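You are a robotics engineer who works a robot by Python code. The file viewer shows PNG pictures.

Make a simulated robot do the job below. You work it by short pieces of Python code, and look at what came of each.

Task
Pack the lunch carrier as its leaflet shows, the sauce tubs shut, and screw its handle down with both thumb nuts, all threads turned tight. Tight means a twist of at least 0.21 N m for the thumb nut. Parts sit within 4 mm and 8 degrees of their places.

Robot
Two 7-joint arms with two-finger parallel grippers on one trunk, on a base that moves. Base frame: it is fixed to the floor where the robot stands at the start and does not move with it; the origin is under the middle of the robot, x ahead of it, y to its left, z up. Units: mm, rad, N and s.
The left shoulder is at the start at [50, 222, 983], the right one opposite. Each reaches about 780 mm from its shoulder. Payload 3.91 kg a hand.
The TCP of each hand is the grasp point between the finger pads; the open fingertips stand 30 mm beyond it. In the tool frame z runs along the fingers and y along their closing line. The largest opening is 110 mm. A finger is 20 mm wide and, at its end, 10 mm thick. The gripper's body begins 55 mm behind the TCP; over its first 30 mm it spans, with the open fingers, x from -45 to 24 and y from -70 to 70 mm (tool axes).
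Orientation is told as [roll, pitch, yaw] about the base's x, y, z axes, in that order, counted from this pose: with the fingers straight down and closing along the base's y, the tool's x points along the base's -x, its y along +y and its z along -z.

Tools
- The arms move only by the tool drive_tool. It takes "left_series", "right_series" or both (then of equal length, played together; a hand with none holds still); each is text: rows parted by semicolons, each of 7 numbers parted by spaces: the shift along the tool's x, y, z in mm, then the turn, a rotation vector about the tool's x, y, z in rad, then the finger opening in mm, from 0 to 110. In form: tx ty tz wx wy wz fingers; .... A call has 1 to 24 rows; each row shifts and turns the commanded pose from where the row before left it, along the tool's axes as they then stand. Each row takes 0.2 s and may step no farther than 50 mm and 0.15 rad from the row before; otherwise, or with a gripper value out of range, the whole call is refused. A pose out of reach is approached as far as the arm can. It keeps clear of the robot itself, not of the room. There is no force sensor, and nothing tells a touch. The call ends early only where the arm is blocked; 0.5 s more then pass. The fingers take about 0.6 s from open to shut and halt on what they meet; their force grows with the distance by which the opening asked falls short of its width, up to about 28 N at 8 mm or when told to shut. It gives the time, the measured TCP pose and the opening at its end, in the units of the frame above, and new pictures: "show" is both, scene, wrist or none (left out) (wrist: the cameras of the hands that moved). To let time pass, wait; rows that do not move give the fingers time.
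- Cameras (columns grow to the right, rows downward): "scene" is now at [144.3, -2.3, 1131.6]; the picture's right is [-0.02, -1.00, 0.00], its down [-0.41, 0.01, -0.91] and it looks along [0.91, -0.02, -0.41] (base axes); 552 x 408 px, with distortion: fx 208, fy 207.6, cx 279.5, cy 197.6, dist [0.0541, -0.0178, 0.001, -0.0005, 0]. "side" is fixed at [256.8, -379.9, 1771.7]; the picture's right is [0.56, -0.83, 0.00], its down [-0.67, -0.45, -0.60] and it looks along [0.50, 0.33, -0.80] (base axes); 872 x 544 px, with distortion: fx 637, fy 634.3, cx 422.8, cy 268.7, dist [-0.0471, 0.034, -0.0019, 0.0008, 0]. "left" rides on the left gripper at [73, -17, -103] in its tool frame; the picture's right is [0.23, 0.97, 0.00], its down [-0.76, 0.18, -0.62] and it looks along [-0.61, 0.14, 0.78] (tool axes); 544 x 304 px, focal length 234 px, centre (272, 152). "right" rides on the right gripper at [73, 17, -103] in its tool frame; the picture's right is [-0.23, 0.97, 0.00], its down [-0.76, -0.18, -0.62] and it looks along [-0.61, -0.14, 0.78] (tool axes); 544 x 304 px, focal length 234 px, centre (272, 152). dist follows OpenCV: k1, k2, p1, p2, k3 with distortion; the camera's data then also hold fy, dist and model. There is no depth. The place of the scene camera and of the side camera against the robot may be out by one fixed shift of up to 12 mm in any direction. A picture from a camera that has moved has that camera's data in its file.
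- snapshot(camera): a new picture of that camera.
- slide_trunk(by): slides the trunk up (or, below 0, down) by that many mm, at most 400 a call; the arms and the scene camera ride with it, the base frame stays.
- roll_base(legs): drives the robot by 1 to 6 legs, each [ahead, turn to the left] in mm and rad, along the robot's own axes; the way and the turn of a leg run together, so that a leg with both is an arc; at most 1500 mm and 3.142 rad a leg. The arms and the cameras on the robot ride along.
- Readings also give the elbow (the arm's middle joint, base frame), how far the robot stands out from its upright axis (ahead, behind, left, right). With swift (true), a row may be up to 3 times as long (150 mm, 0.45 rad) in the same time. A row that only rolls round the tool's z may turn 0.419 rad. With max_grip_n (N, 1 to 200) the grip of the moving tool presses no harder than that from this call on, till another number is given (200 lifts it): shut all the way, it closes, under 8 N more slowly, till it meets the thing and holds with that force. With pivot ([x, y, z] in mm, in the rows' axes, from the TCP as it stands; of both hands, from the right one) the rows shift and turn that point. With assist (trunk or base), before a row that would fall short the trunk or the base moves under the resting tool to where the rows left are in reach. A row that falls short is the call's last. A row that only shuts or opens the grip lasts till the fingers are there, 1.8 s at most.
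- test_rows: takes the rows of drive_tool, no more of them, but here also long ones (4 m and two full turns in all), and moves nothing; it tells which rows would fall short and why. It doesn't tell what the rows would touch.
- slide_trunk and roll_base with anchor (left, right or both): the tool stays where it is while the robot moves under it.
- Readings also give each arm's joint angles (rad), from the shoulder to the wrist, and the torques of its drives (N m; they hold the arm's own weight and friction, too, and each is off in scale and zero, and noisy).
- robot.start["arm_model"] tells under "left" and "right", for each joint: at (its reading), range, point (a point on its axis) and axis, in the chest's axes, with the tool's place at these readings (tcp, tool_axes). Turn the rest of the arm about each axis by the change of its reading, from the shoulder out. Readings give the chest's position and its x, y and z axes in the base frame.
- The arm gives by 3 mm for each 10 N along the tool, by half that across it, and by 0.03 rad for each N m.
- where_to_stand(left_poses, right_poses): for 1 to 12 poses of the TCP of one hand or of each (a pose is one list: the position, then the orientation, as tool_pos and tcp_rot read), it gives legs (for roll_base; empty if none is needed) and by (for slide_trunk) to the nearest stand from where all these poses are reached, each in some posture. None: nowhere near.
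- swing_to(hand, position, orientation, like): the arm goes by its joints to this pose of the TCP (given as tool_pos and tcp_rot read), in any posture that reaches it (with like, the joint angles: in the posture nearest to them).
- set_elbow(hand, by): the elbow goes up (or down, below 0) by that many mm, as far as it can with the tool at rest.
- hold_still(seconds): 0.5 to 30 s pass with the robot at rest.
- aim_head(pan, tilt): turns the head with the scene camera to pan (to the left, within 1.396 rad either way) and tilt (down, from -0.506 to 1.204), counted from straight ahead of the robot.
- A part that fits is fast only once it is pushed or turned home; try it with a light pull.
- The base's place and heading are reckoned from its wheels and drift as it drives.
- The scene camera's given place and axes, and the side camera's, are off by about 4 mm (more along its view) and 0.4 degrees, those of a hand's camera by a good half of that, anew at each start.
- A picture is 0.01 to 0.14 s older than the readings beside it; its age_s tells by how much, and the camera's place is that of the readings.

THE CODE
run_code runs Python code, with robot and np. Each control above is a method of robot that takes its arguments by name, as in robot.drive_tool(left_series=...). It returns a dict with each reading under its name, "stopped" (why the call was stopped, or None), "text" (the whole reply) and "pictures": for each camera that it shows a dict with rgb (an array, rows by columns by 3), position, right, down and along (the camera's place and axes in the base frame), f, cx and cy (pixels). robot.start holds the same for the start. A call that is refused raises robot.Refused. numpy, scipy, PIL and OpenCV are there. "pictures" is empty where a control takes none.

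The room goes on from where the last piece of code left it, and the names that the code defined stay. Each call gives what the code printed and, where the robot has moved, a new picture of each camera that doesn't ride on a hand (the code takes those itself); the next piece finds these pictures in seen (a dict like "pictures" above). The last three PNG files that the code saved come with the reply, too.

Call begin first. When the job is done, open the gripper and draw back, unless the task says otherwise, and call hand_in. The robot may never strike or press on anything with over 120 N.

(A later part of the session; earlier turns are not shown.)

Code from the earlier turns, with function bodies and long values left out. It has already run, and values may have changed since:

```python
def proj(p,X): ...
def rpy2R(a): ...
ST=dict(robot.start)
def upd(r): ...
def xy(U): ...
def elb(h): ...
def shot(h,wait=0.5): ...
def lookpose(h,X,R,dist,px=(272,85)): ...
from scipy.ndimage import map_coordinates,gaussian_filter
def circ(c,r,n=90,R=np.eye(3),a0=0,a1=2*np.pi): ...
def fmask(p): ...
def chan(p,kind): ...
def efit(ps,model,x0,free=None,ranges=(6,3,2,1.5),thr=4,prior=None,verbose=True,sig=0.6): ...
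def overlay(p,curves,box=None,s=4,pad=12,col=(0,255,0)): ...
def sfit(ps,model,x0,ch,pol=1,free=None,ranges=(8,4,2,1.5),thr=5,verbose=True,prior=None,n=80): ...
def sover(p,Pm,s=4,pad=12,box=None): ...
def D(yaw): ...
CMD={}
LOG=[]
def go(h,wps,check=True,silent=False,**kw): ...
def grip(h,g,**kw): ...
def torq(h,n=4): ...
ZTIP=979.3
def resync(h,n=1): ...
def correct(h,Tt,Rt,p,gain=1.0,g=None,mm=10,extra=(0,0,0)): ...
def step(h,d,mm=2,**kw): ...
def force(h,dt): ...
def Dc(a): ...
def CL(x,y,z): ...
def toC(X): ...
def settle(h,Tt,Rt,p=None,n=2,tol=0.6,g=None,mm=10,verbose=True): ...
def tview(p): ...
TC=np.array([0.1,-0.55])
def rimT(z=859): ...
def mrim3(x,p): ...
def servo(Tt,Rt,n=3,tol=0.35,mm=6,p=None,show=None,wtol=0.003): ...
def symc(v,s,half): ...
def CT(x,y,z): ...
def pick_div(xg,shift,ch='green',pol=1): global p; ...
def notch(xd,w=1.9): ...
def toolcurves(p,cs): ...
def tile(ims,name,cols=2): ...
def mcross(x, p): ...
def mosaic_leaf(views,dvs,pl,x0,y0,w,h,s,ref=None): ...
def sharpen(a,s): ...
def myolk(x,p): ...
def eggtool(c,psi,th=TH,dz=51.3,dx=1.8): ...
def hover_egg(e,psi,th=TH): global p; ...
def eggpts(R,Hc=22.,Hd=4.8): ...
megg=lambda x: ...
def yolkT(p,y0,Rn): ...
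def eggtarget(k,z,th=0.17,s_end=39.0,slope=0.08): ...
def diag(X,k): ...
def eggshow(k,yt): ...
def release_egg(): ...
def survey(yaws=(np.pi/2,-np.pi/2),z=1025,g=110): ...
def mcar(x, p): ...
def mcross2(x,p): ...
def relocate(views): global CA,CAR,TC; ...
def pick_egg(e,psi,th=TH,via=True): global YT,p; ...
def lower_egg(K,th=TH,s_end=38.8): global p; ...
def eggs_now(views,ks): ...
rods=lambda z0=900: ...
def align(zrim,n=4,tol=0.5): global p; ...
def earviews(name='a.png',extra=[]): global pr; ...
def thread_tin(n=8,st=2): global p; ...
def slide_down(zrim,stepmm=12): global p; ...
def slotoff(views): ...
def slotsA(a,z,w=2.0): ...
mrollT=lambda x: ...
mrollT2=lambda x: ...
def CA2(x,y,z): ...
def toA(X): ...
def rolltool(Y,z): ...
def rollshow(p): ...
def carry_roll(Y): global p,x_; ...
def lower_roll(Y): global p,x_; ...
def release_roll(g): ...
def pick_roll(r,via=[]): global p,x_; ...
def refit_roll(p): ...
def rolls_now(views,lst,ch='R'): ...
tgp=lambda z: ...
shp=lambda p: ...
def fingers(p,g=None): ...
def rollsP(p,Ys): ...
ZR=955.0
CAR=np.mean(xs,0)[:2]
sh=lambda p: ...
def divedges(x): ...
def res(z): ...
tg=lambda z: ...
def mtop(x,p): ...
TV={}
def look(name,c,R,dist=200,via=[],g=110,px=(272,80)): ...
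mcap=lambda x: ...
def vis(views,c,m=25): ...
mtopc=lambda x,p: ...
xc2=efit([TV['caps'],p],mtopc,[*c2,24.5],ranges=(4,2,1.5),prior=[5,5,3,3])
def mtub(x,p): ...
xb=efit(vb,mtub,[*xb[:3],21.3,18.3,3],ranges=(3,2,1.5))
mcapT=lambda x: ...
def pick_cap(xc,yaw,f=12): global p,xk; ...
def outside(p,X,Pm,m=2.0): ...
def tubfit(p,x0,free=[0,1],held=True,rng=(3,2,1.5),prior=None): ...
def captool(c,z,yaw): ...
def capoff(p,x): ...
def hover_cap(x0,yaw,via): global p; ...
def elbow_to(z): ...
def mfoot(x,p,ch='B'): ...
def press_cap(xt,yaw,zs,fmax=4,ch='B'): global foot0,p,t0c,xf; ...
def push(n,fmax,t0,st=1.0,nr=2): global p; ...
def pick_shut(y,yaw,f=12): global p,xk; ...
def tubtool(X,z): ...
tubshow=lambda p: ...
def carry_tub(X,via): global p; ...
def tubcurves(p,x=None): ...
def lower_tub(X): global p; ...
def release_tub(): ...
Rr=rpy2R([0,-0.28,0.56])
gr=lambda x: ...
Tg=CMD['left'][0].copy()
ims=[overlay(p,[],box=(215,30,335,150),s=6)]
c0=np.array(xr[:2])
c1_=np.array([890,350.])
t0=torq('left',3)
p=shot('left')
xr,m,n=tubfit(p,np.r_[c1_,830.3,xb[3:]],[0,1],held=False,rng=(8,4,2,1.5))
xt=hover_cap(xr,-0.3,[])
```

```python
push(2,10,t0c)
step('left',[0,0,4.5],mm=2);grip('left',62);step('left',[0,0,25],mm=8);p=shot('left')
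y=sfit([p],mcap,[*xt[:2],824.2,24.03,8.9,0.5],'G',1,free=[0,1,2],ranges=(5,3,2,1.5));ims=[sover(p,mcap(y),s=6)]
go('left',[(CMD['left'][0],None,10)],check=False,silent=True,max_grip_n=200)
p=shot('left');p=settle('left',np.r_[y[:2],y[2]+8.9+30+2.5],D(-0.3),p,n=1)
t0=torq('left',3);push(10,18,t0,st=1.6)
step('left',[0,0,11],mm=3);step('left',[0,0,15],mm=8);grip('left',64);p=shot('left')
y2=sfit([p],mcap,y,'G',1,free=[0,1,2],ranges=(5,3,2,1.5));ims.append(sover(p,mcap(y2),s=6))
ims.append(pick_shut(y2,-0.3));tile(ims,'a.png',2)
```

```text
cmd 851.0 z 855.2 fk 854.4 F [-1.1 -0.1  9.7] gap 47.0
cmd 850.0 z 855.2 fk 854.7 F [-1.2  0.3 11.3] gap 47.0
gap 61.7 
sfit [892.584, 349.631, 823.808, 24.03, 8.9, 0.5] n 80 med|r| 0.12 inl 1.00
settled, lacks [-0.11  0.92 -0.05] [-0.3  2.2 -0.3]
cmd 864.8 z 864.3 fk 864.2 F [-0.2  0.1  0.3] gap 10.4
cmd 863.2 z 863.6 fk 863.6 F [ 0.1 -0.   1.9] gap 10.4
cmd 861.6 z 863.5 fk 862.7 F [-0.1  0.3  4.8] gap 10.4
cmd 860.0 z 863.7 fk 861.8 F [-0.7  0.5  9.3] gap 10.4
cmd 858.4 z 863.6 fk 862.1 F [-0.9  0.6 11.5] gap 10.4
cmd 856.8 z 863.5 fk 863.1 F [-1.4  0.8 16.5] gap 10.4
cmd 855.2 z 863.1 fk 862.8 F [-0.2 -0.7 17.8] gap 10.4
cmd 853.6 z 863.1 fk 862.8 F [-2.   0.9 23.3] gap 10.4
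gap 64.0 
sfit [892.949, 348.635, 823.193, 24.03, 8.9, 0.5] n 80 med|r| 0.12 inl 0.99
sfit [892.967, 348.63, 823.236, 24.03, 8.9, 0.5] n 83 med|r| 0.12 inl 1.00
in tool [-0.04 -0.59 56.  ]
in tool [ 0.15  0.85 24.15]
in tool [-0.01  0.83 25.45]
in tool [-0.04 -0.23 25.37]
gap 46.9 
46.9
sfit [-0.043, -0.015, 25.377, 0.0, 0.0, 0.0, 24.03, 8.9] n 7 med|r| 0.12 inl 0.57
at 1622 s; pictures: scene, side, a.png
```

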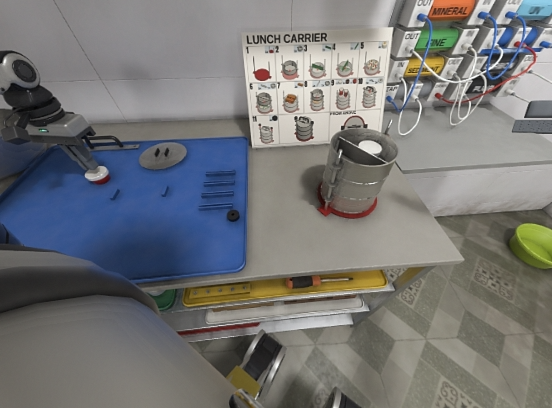

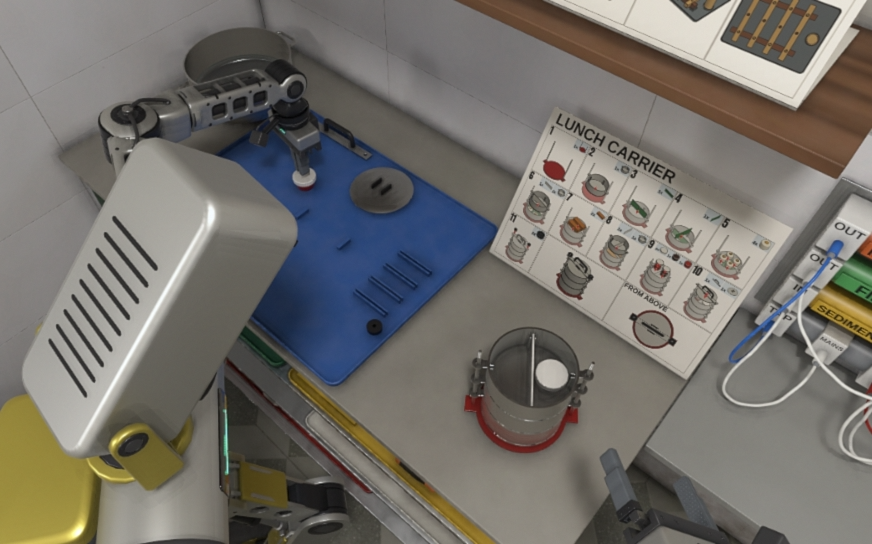

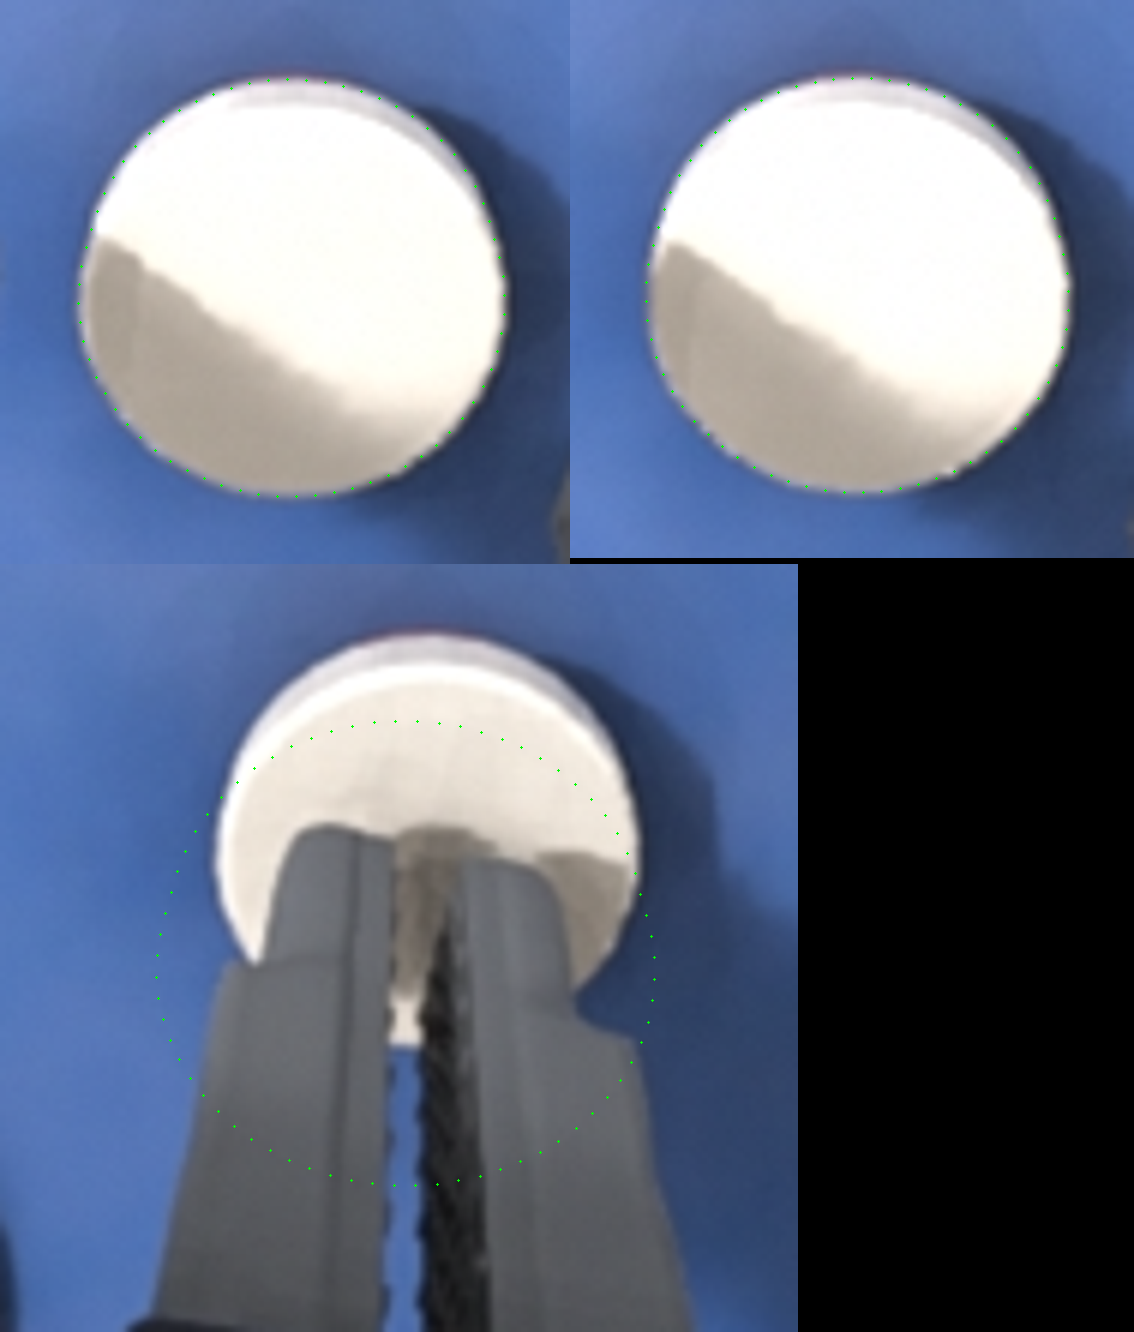

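```python
print(ST['left_finger_gap'],p['gap'],p['T'],p['t'],CMD['left'][0],[ (l[0] if not hasattr(l[0],'shape') else l[0]) for l in LOG[-4:]])
ya=sfit([p],mcap,y2,'G',1,free=[0,1,2],ranges=(5,3,2,1.5))
grip('left',64,max_grip_n=200);p=shot('left');y3=sfit([p],mcap,y2,'G',1,free=[0,1,2],ranges=(5,3,2,1.5));print(y3[:3]-y2[:3])
ims=[sover(p,mcap(y3),s=6,pad=25)]
R=rpy2R([0,-0.6,0.3]);T=lookpose('left',y3[:3]-[0,0,8],R,170,px=(272,75));print(T)
go('left',[(T+[0,0,25],R,100,20),(T,R,100,15)]);q=shot('left');ims.append(overlay(q,[],box=(200,10,345,140),s=6))
tile(ims,'a.png',2)
```

```text
14.9 14.9 [893.   348.9  879.29] 1621.9 [893.2  349.87 880.08] ['left', 'left', 'left', 'left']
sfit [895.109, 351.281, 823.993, 24.03, 8.9, 0.5] n 48 med|r| 0.02 inl 1.00
gap 63.6 
sfit [895.178, 351.237, 823.96, 24.03, 8.9, 0.5] n 80 med|r| 0.12 inl 0.97
[2.23 2.6  0.77]
[873.04 346.6  873.77]
l xyz [872.3 345.7 873.6] err [-0.7 -0.9 -0.2] [ 4. -3.  4.] gap 99.7 q [ 1.52  2.18 -1.85  1.93  0.92 -0.91  1.1 ] elb [ 461.  502. 1121.]
at 1626 s; pictures: scene, side, a.png
```

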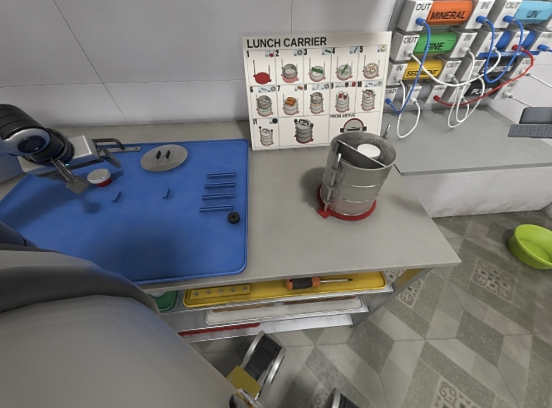

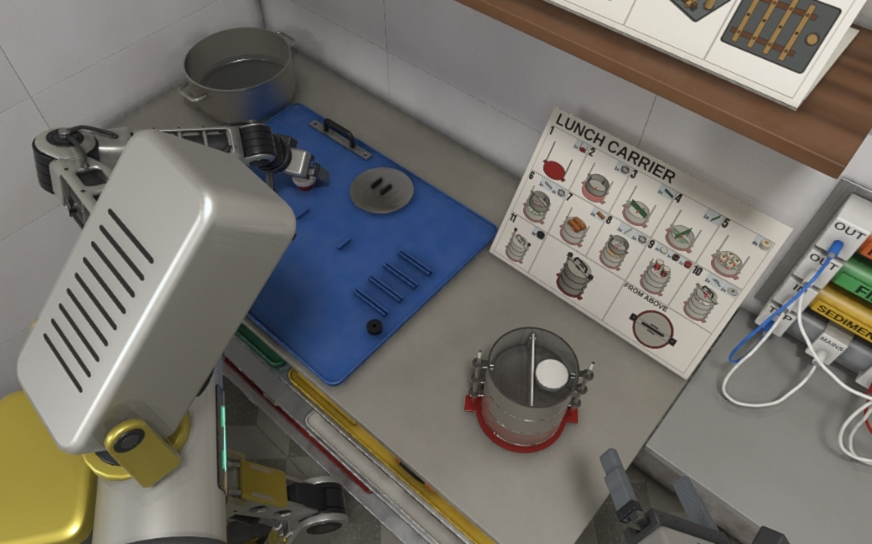

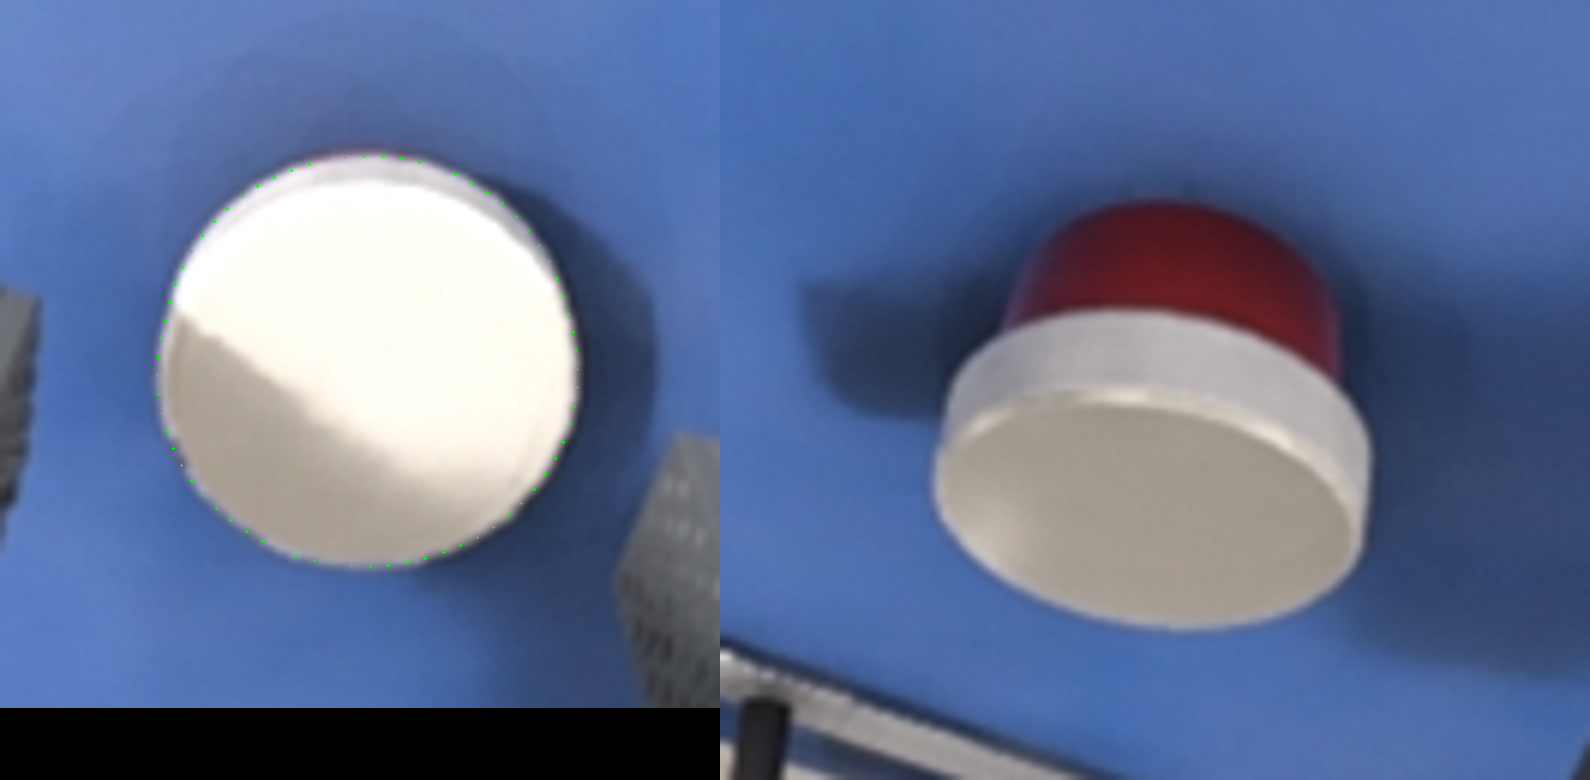

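```python
R=D(-0.3);go('left',[(CMD['left'][0]+[0,0,15],None,64),(y3[:3]+[0,0,56],R,64,15)]);resync('left');p=shot('left',0)
y=sfit([p],mcap,y3,'G',1,free=[0,1,2],ranges=(5,3,2,1.5),prior=[3,3,0.7,1,1,1])
for i in range(4):
    l=p['R'].T@(y[:3]-p['T']);print('in tool',l)
    if abs(l[0])<0.6 and abs(l[1])<0.8 and abs(l[2]-23.5)<1 or i==3: break
    correct('left',y[:3]+[0,0,23.5],R,p,gain=1 if i==0 else 0.7,mm=5);p=shot('left');y=sfit([p],mcap,y,'G',1,free=[0,1,2],ranges=(3,2,1.5),prior=[2,2,0.7,1,1,1],verbose=False)
t0=torq('left',3);grip('left',0,max_grip_n=20);upd(robot.hold_still(seconds=1));print(ST['left_finger_gap'])
xk=np.array([l[0],0,l[2],0,0,0,24.03,8.9]);ims=[]
for dz in(1,1,1,2,3):
    step('left',[0,0,dz],mm=1.5);F=force('left',torq('left',2)-t0);p=shot('left',0)
    x_=sfit([tview(p)],mcapT,xk,'G',1,free=[0,2,4],ranges=(3,2,1.5),prior=[2,0.5,2,1,0.1,1,1,1],verbose=False);print('z %.1f'%p['T'][2],F.round(1),p['gap'],x_[[0,2,4]].round(2));ims.append(sover(tview(p),mcapT(xk),s=5,pad=15))
    if abs(x_[2]-xk[2])>2: break
tile(ims,'a.png',3)
```

```text
l xyz [893.8 351.1 879.8] err [-1.4 -0.1 -0.2] [-3. -1. -6.] gap 63.4 q [ 1.4   1.85 -1.64  1.33  1.68 -1.36 -0.07] elb [ 554.  474. 1128.] 
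sfit [894.835, 352.061, 824.044, 24.03, 8.9, 0.5] n 83 med|r| 0.13 inl 0.99
in tool [ 0.08  1.33 55.88]
in tool [ 0.47 -0.25 23.5 ]
gap 46.5 
46.5
z 847.6 [-0.   0.1 -0.3] 46.5 [ 0.59 23.17 -0.01]
z 848.8 [ 0.1  0.1 -0.6] 46.5 [ 0.57 23.22 -0.01]
z 850.4 [ 0.2  0.1 -0.8] 46.5 [ 0.61 23.15 -0.01]
z 852.0 [ 0.1  0.2 -0. ] 46.5 [ 0.55 23.26 -0.01]
z 855.2 [-0.1  0.1 -0. ] 46.5 [ 0.57 23.22 -0.01]
at 1643 s; pictures: scene, side, a.png
```

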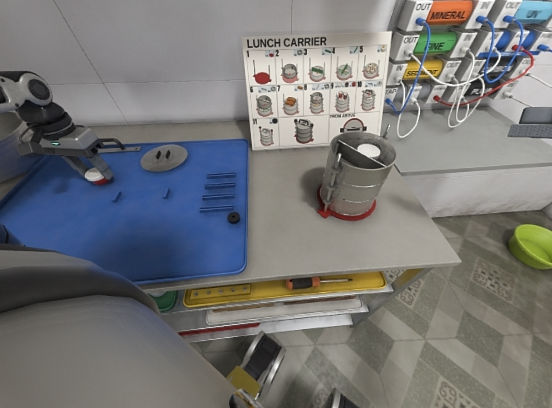

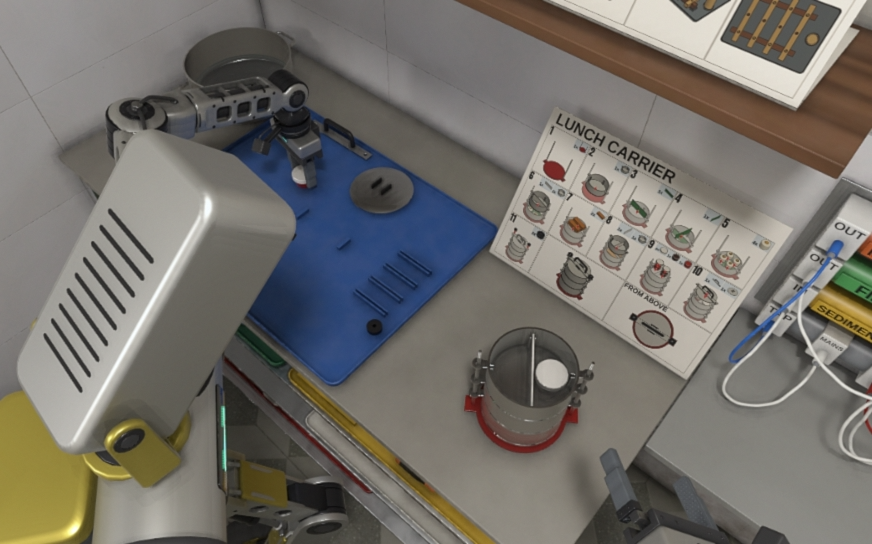

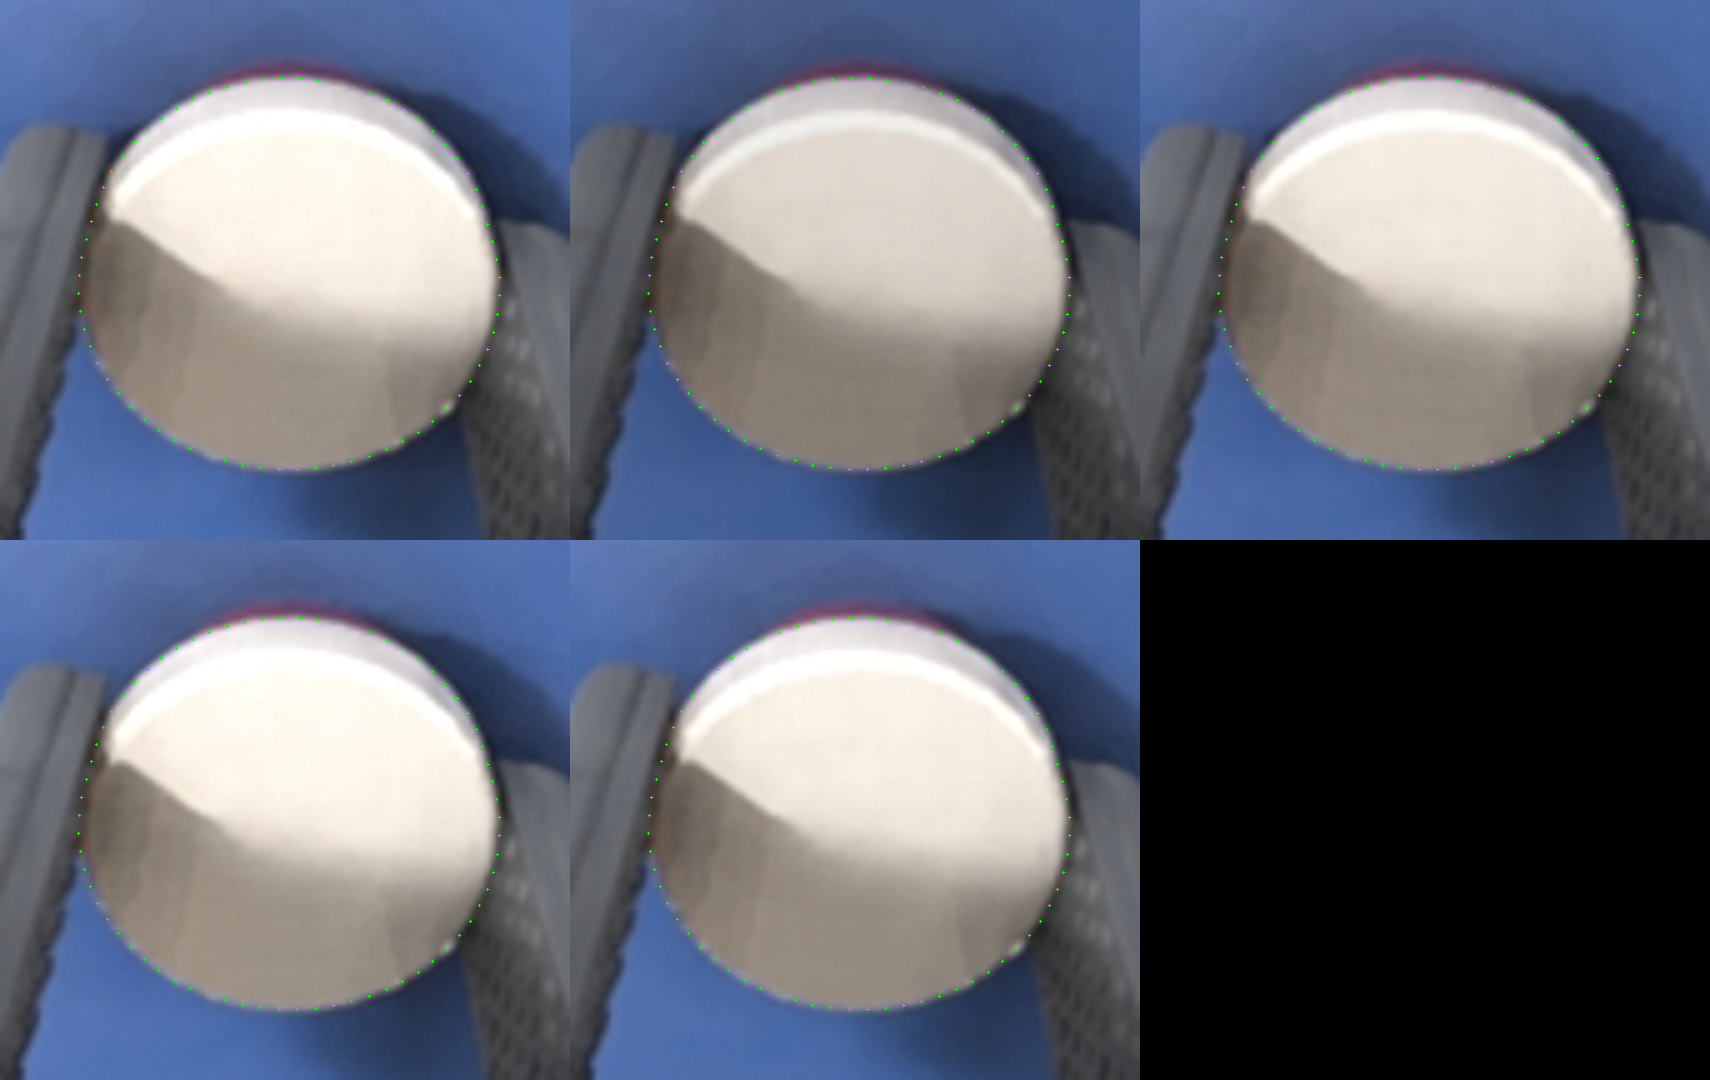

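```python
xk[:3]=[0.55,0,23.3]
step('left',[0,0,25],mm=5);upd(robot.hold_still(seconds=1));print(ST['left_finger_gap'])
if ST['left_finger_gap']>45:
    go('left',[([820,150,882],D(-0.6),None,15),([770,-95,885],D(-0.9),None,15)],rad=0.07)
if ST['left_finger_gap']>45:
    Tt,Rt=tubtool(-29.8,1000)
    go('left',[([765,-105,1043],Rt,None,15),(Tt,Rt,None,15)],rad=0.07)
if ST['left_finger_gap']>45:
    resync('left');Tt,Rt=tubtool(-29.8,ZR+6);go('left',[(Tt,Rt,None,12)]);p=servo(Tt,Rt,n=2,show=tubshow,tol=0.5,wtol=0.01)
    tile([overlay(p,rimT(ZR)+tubcurves(p)[:2],box=(120,0,440,210),s=4)],'a.png',2)
```

```text
46.5
l xyz [772.7 -95.9 883.9] err [ 2.7 -0.9 -1.1] [2. 3. 9.] gap 46.5 q [ 1.41  0.99 -1.5   1.79  1.48 -1.53  0.67] elb [ 717.  290. 1088.] 
l xyz [ 697.3 -245.9 1042. ] err [ 4.6 -1.2 -0.7] [1. 4. 3.] gap 46.5 q [ 1.77  0.44 -1.46  1.41  1.72 -1.79  0.67] elb [ 720.  132. 1168.] 
l xyz [ 692.  -244.4 1004.4] err [-0.7  0.3  0.7] [-1. -5. -6.] gap 46.5 q [ 1.7   0.46 -1.49  1.48  1.67 -1.72  0.69] elb [ 724.  135. 1148.] 
  lacks [ 1.16 -0.88 -2.79] [1.6 0.6 1.7] d [-0.8  -1.08 -2.45] [-30.89   0.87 963.79]
  lacks [-0.3   3.25 -1.  ] [0.5 2.6 1.9] d [ 1.1  -0.04 -3.75] [-29.43  -3.17 962.  ]
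  lacks [-3.16 -2.09  3.66] [2.  1.2 2.1] d [-1.23  1.68  0.32] [-26.54   2.09 957.34]
at 1662 s; pictures: scene, side, a.png
```

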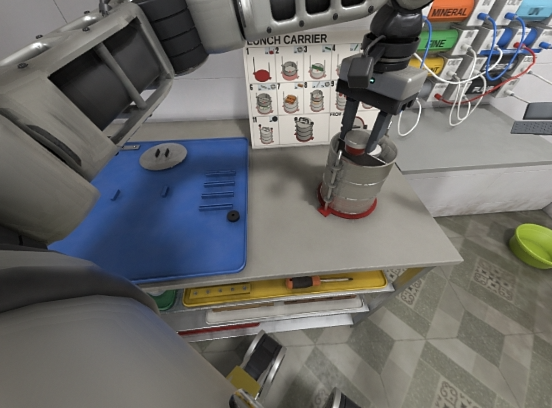

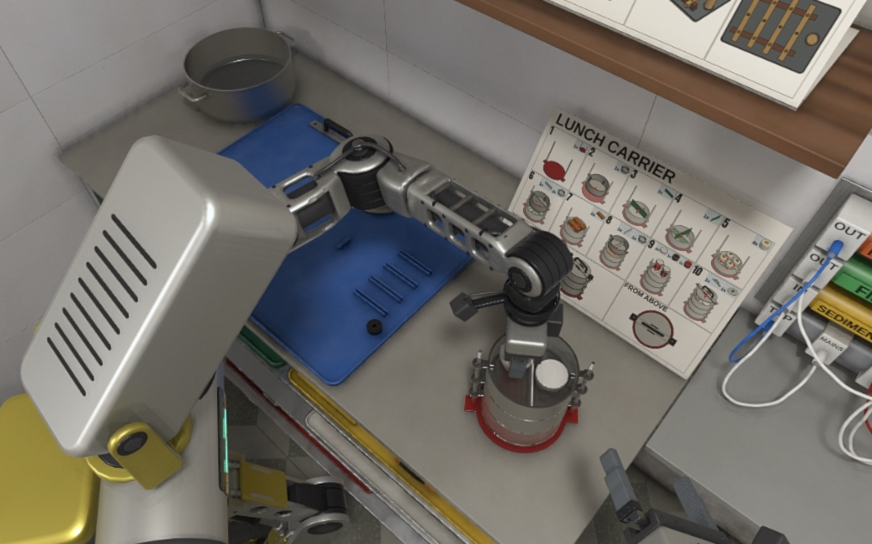

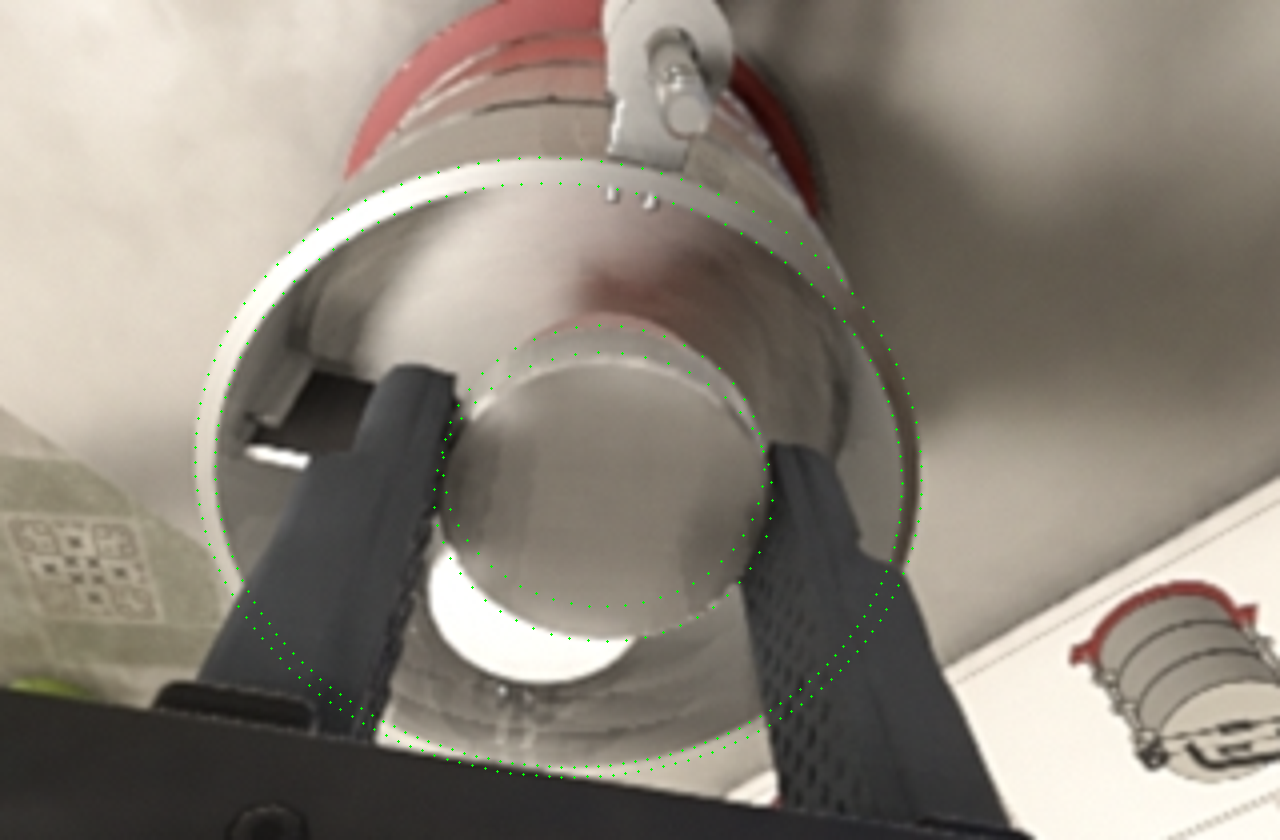

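```python
def tinloc(p,z=None,verbose=False):
    c=CL(*TC,z or ZR);g=gaussian_filter(chan(p,'gray'),0.6);m=fmask(p);a=np.linspace(0,2*np.pi,200,endpoint=False);N=np.c_[np.cos(a),np.sin(a),0*a];best=(-1,None)
    q=proj(p,c+64*N);ok=(q[:,0]>8)&(q[:,0]<535)&(q[:,1]>8)&(q[:,1]<295);ok[ok]=m[q[ok,1].round().astype(int),q[ok,0].round().astype(int)]>0;N=N[ok]
    def val(X): q=proj(p,X);return map_coordinates(g,[q[:,1],q[:,0]],order=1,mode='nearest')
    for dz in(-1,0,1):
      for dx in np.arange(-3.5,3.6,0.7):
        for dy in np.arange(-3.5,3.6,0.7):
            cc=c+[dx,dy,dz];s=sum(np.sqrt(abs(val(cc+(r+0.5)*N)-val(cc+(r-0.5)*N))).sum() for r in(65.5,62))
            if s>best[0]: best=(s,cc)
    x=efit([p],mrim3,[*best[1],65.5,62],free=[0,1,2],ranges=(1.5,1),verbose=verbose,prior=[1,1,0.6,1,1]);return x[:3]-c
p=servo(*tubtool(-29.8,ZR+6),n=3,show=tubshow,tol=0.5,wtol=0.01)
ok=lower_tub(-29.8)
```

```text
lacks [-3.18 -2.02  3.59] [2.1 1.3 2.3] d [-1.28  1.62  0.26] [-26.51   2.02 957.41]
  lacks [-0.39  0.29 -0.22] [-6.9 -2.7 -3.4] d [-1.35  1.29 -1.51] [-29.73  -0.26 961.23]
z 955.0 F [-0.2  0.   0.1] [-29.9   0.2 955.4]
z 949.0 F [ 0.1  0.3 -0.1] [-29.8   0.1 949.1]
z 943.0 F [ 0.   0.1 -0.5] [-29.7  -0.1 943.3]
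z 937.0 F [ 0.1  0.2 -0.1] [-29.6   0.  937.5]
z 931.0 F [ 0.2  0.1 -0.1] [-29.9   0.4 931.9]
z 925.0 F [ 0.2  0.5 -0.2] [-29.6   0.2 925.1]
z 922.0 F [-0.  -0.2  0. ] [-29.7   0.3 923.1]
z 919.0 F [ 0.  -0.2  0.1] [-29.6   0.3 920.4]
z 916.0 F [ 0.1 -0.3 -0.2] [-30.   -0.3 916.6]
z 913.0 F [-0.1 -0.1 -0.2] [-30.5   0.3 914. ]
z 912.0 F [ 0.2 -0.3 -0. ] [-29.7  -0.4 912.9]
z 911.0 F [ 0.1  0.  -0.2] [-30.1  -0.2 911.8]
z 910.0 F [ 0.  -0.1  0. ] [-29.9   0.  910.7]
z 909.0 F [ 0.1 -0.2 -0.1] [-29.9  -0.1 909.5]
z 908.0 F [ 0.5 -0.1  2.4] [-29.6  -0.2 908.8]
at 1695 s; pictures: scene, side, a.png
```

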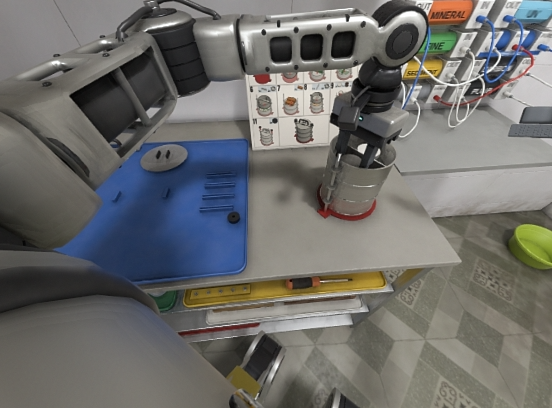

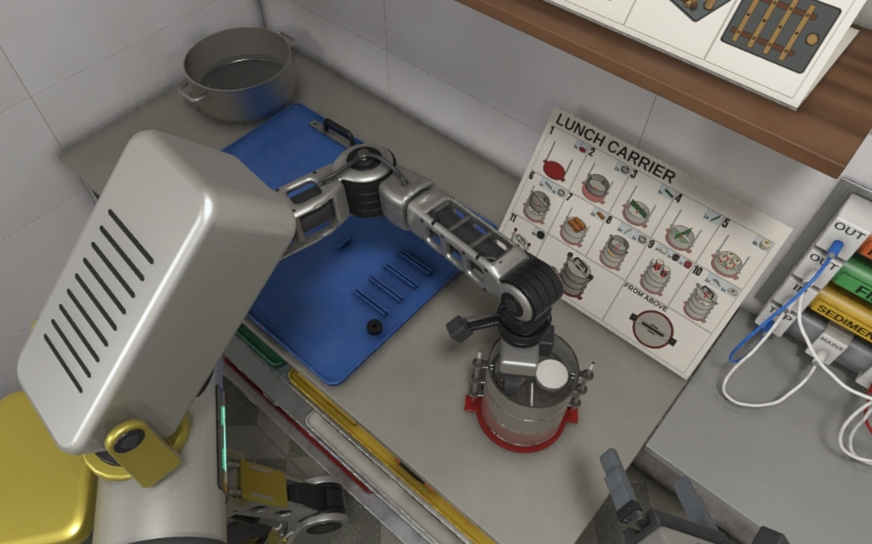

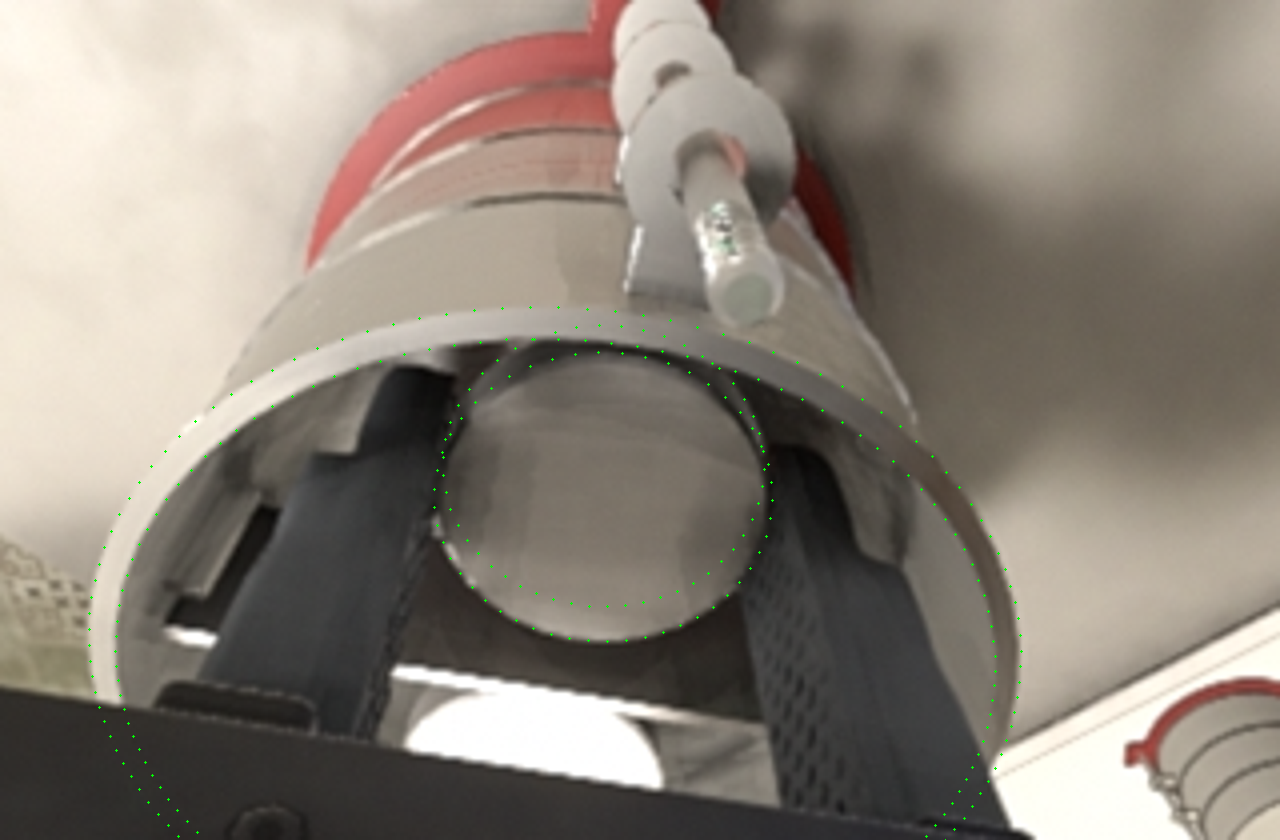

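```python
release_tub()
SVW=survey((-np.pi/2,0,np.pi/2),z=1050);ds=[tinloc(q) for q in SVW];print(np.round(ds,2))
ims=[]
for X in(-30,30):
    r=[]
    for q,d in zip(SVW,ds):
        x=efit([q],lambda x,p:[(*circ(x[:3],23.8,72),'gray',0)],CT(X,0,909.3+28.3)+d,free=[0,1],ranges=(3,2,1.5),verbose=False);r.append(toC(x-d)[:2].round(1).tolist())
    print(X,r)
tile([overlay(q,[circ(CT(X,0,937.6)+d,24,40) for X in(-30,30)]+[circ(CL(s*78.4,0,ZTIP)+d,3,12) for s in(1,-1)],box=(130,0,420,200),s=3.4) for q,d in zip(SVW,ds)],'a.png',2)
```

```text
gap 54.5 
[[-0.2   1.2  -0.05]
 [-1.29  1.09 -0.18]
 [-1.22  0.17  0.11]]
-30 [[-29.5, -1.2], [-29.1, -0.0], [-29.9, -0.5]]
30 [[28.7, -0.6], [29.1, -0.2], [28.7, -0.1]]
at 1710 s; pictures: scene, side, a.png
```

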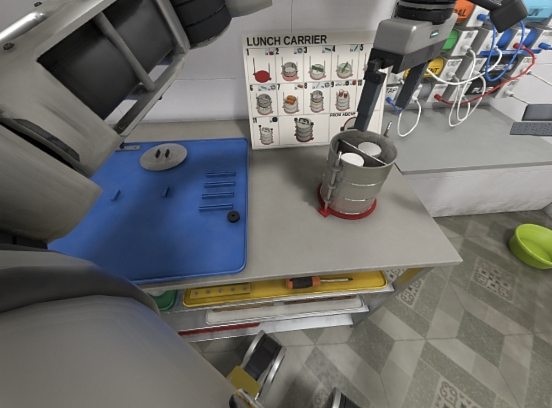

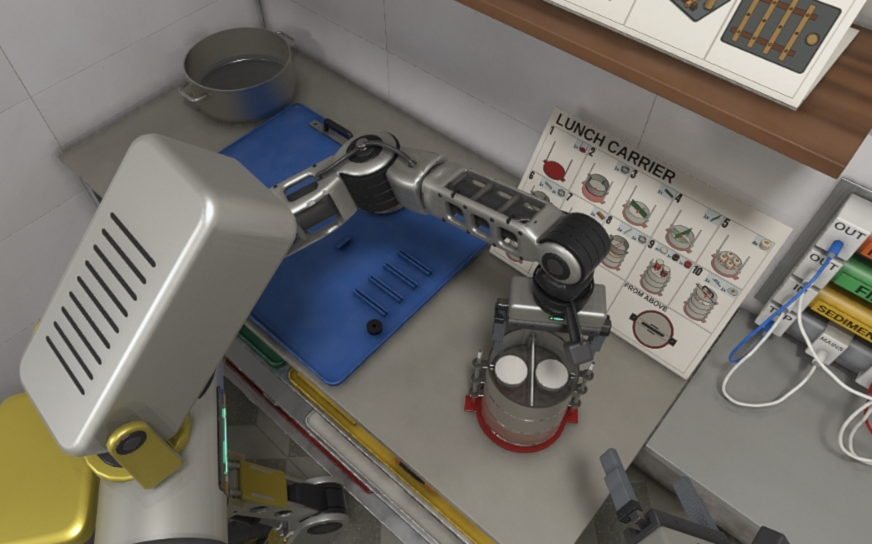

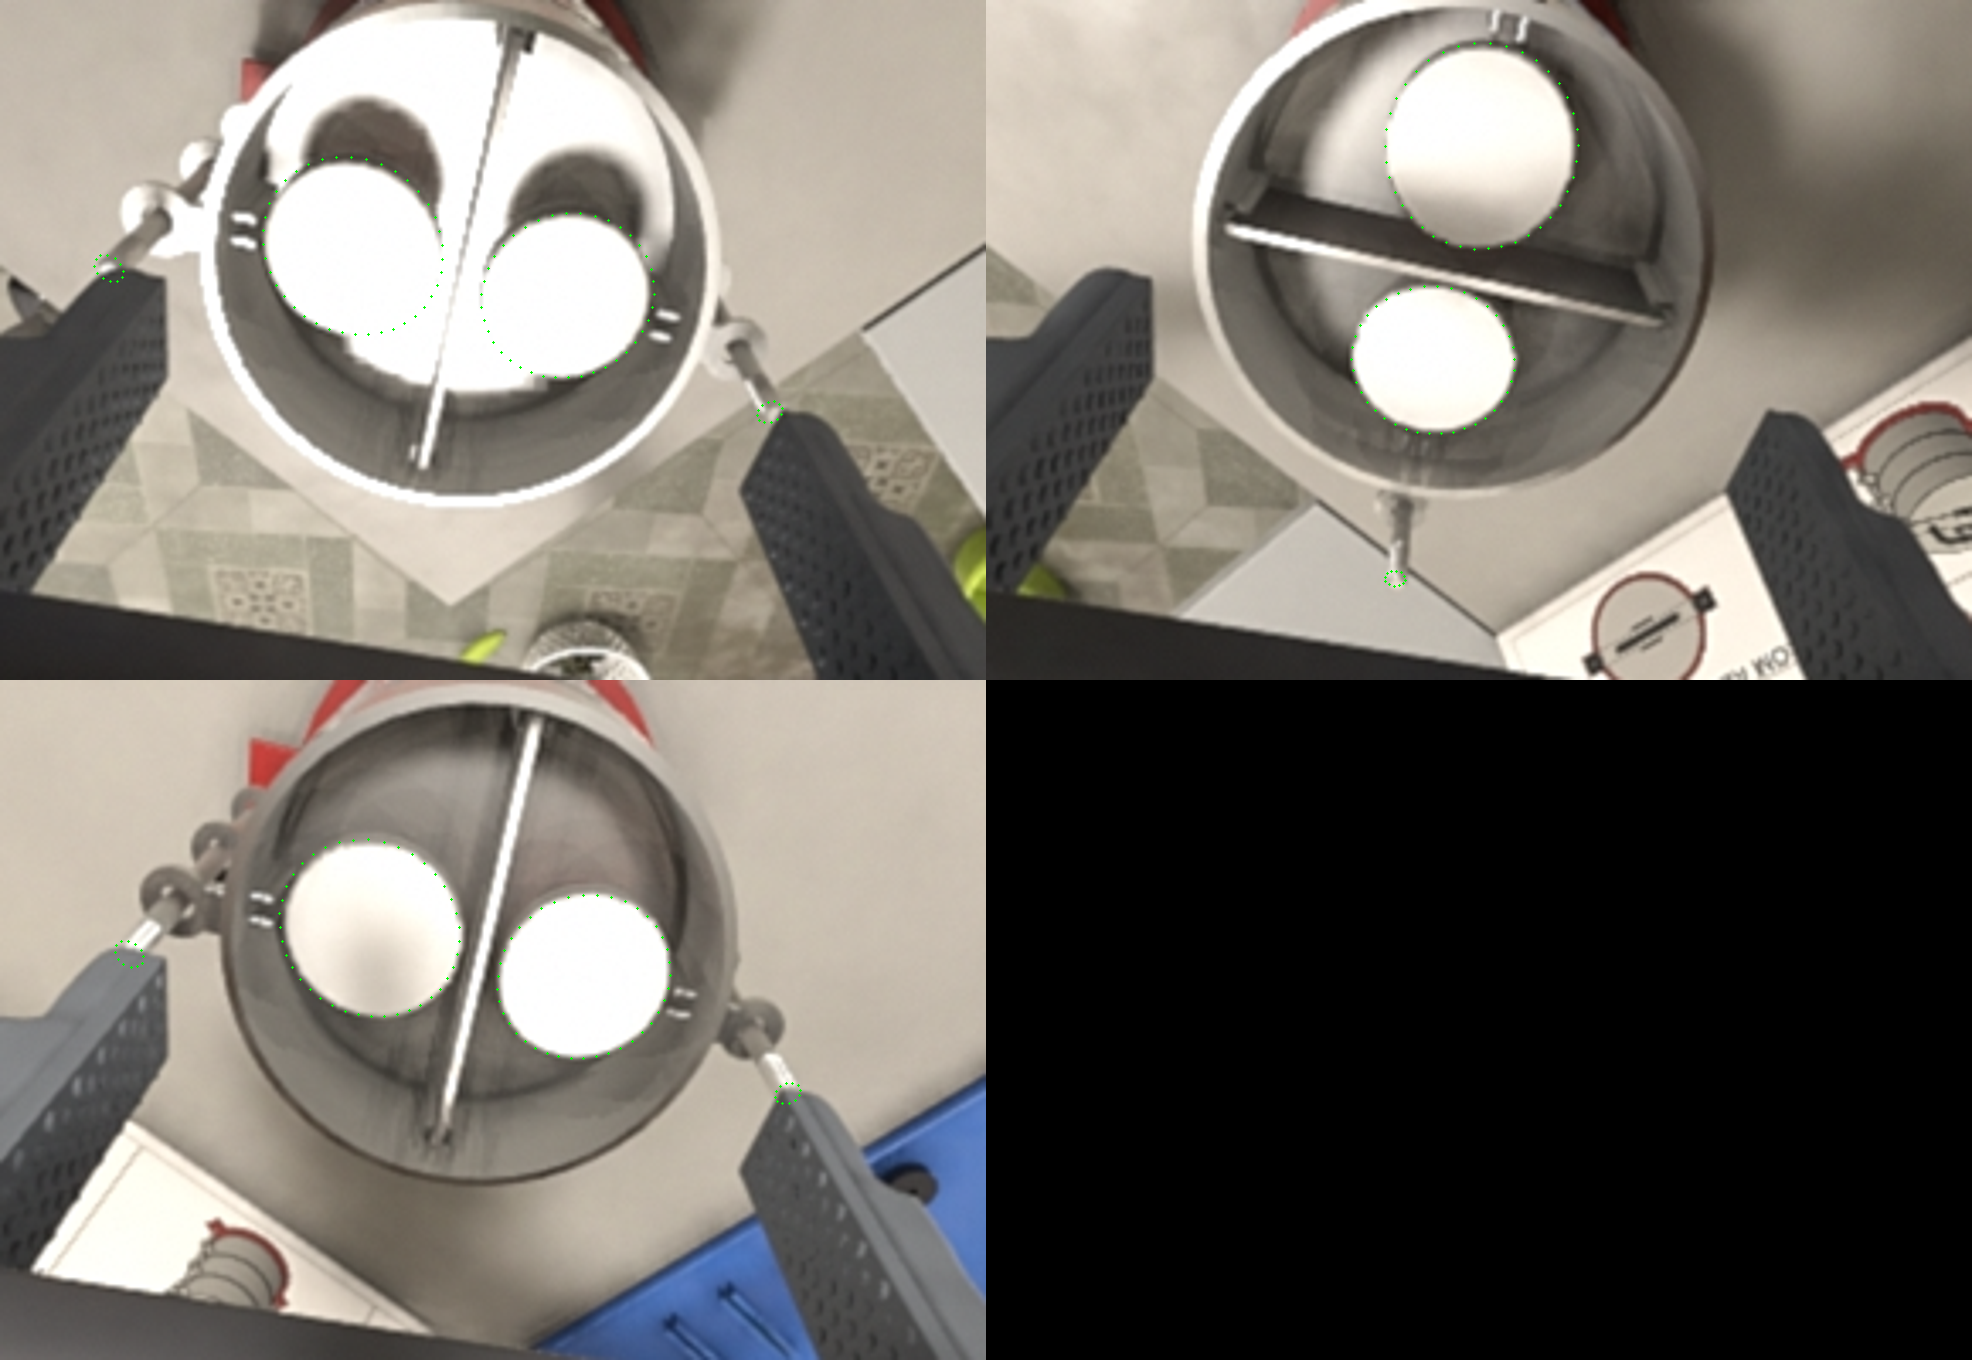

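```python
CAR=CAR+np.mean(ds,0)[:2];print(CAR)
lc=np.array([969.6,208.4,815])
look('lidA',lc,D(-0.3),225,[(CL(0,40,1060),Dc(0.3),110),(xy([800,20,1050]),D(-0.5),110)],px=(272,80))
look('lidB',lc,rpy2R([0,-0.55,0.1]),200,px=(272,80))
look('lidC',lc,rpy2R([0,-0.45,1.3]),210,px=(272,80))
tile([overlay(TV[k],[],box=(150,0,400,175),s=4) for k in('lidA','lidB','lidC') if k in TV],'a.png',2)
```

```text
[ 705.13 -269.87]
l xyz [960.8 208.4 927.2] err [0.1 0.6 1.7] [-3. -1.  2.] gap 109.5 q [ 1.51  1.49 -1.5   1.2   1.56 -1.58  0.18] elb [ 646.  416. 1114.] 
l xyz [926.7 202.5 892.6] err [ 1.9 -0.3  3. ] [ 0. -2.  1.] gap 109.5 q [ 1.43  1.82 -1.64  1.89  1.03 -1.07  1.12] elb [ 569.  468. 1115.] 
l xyz [959.8 162.4 903.2] err [ 0.3 -2.4  2.6] [2. 1. 4.] gap 109.5 q [ 1.43  1.3  -1.5   1.34  1.16 -1.73  2.09] elb [ 680.  372. 1097.]
at 1722 s; pictures: scene, side, a.png
```

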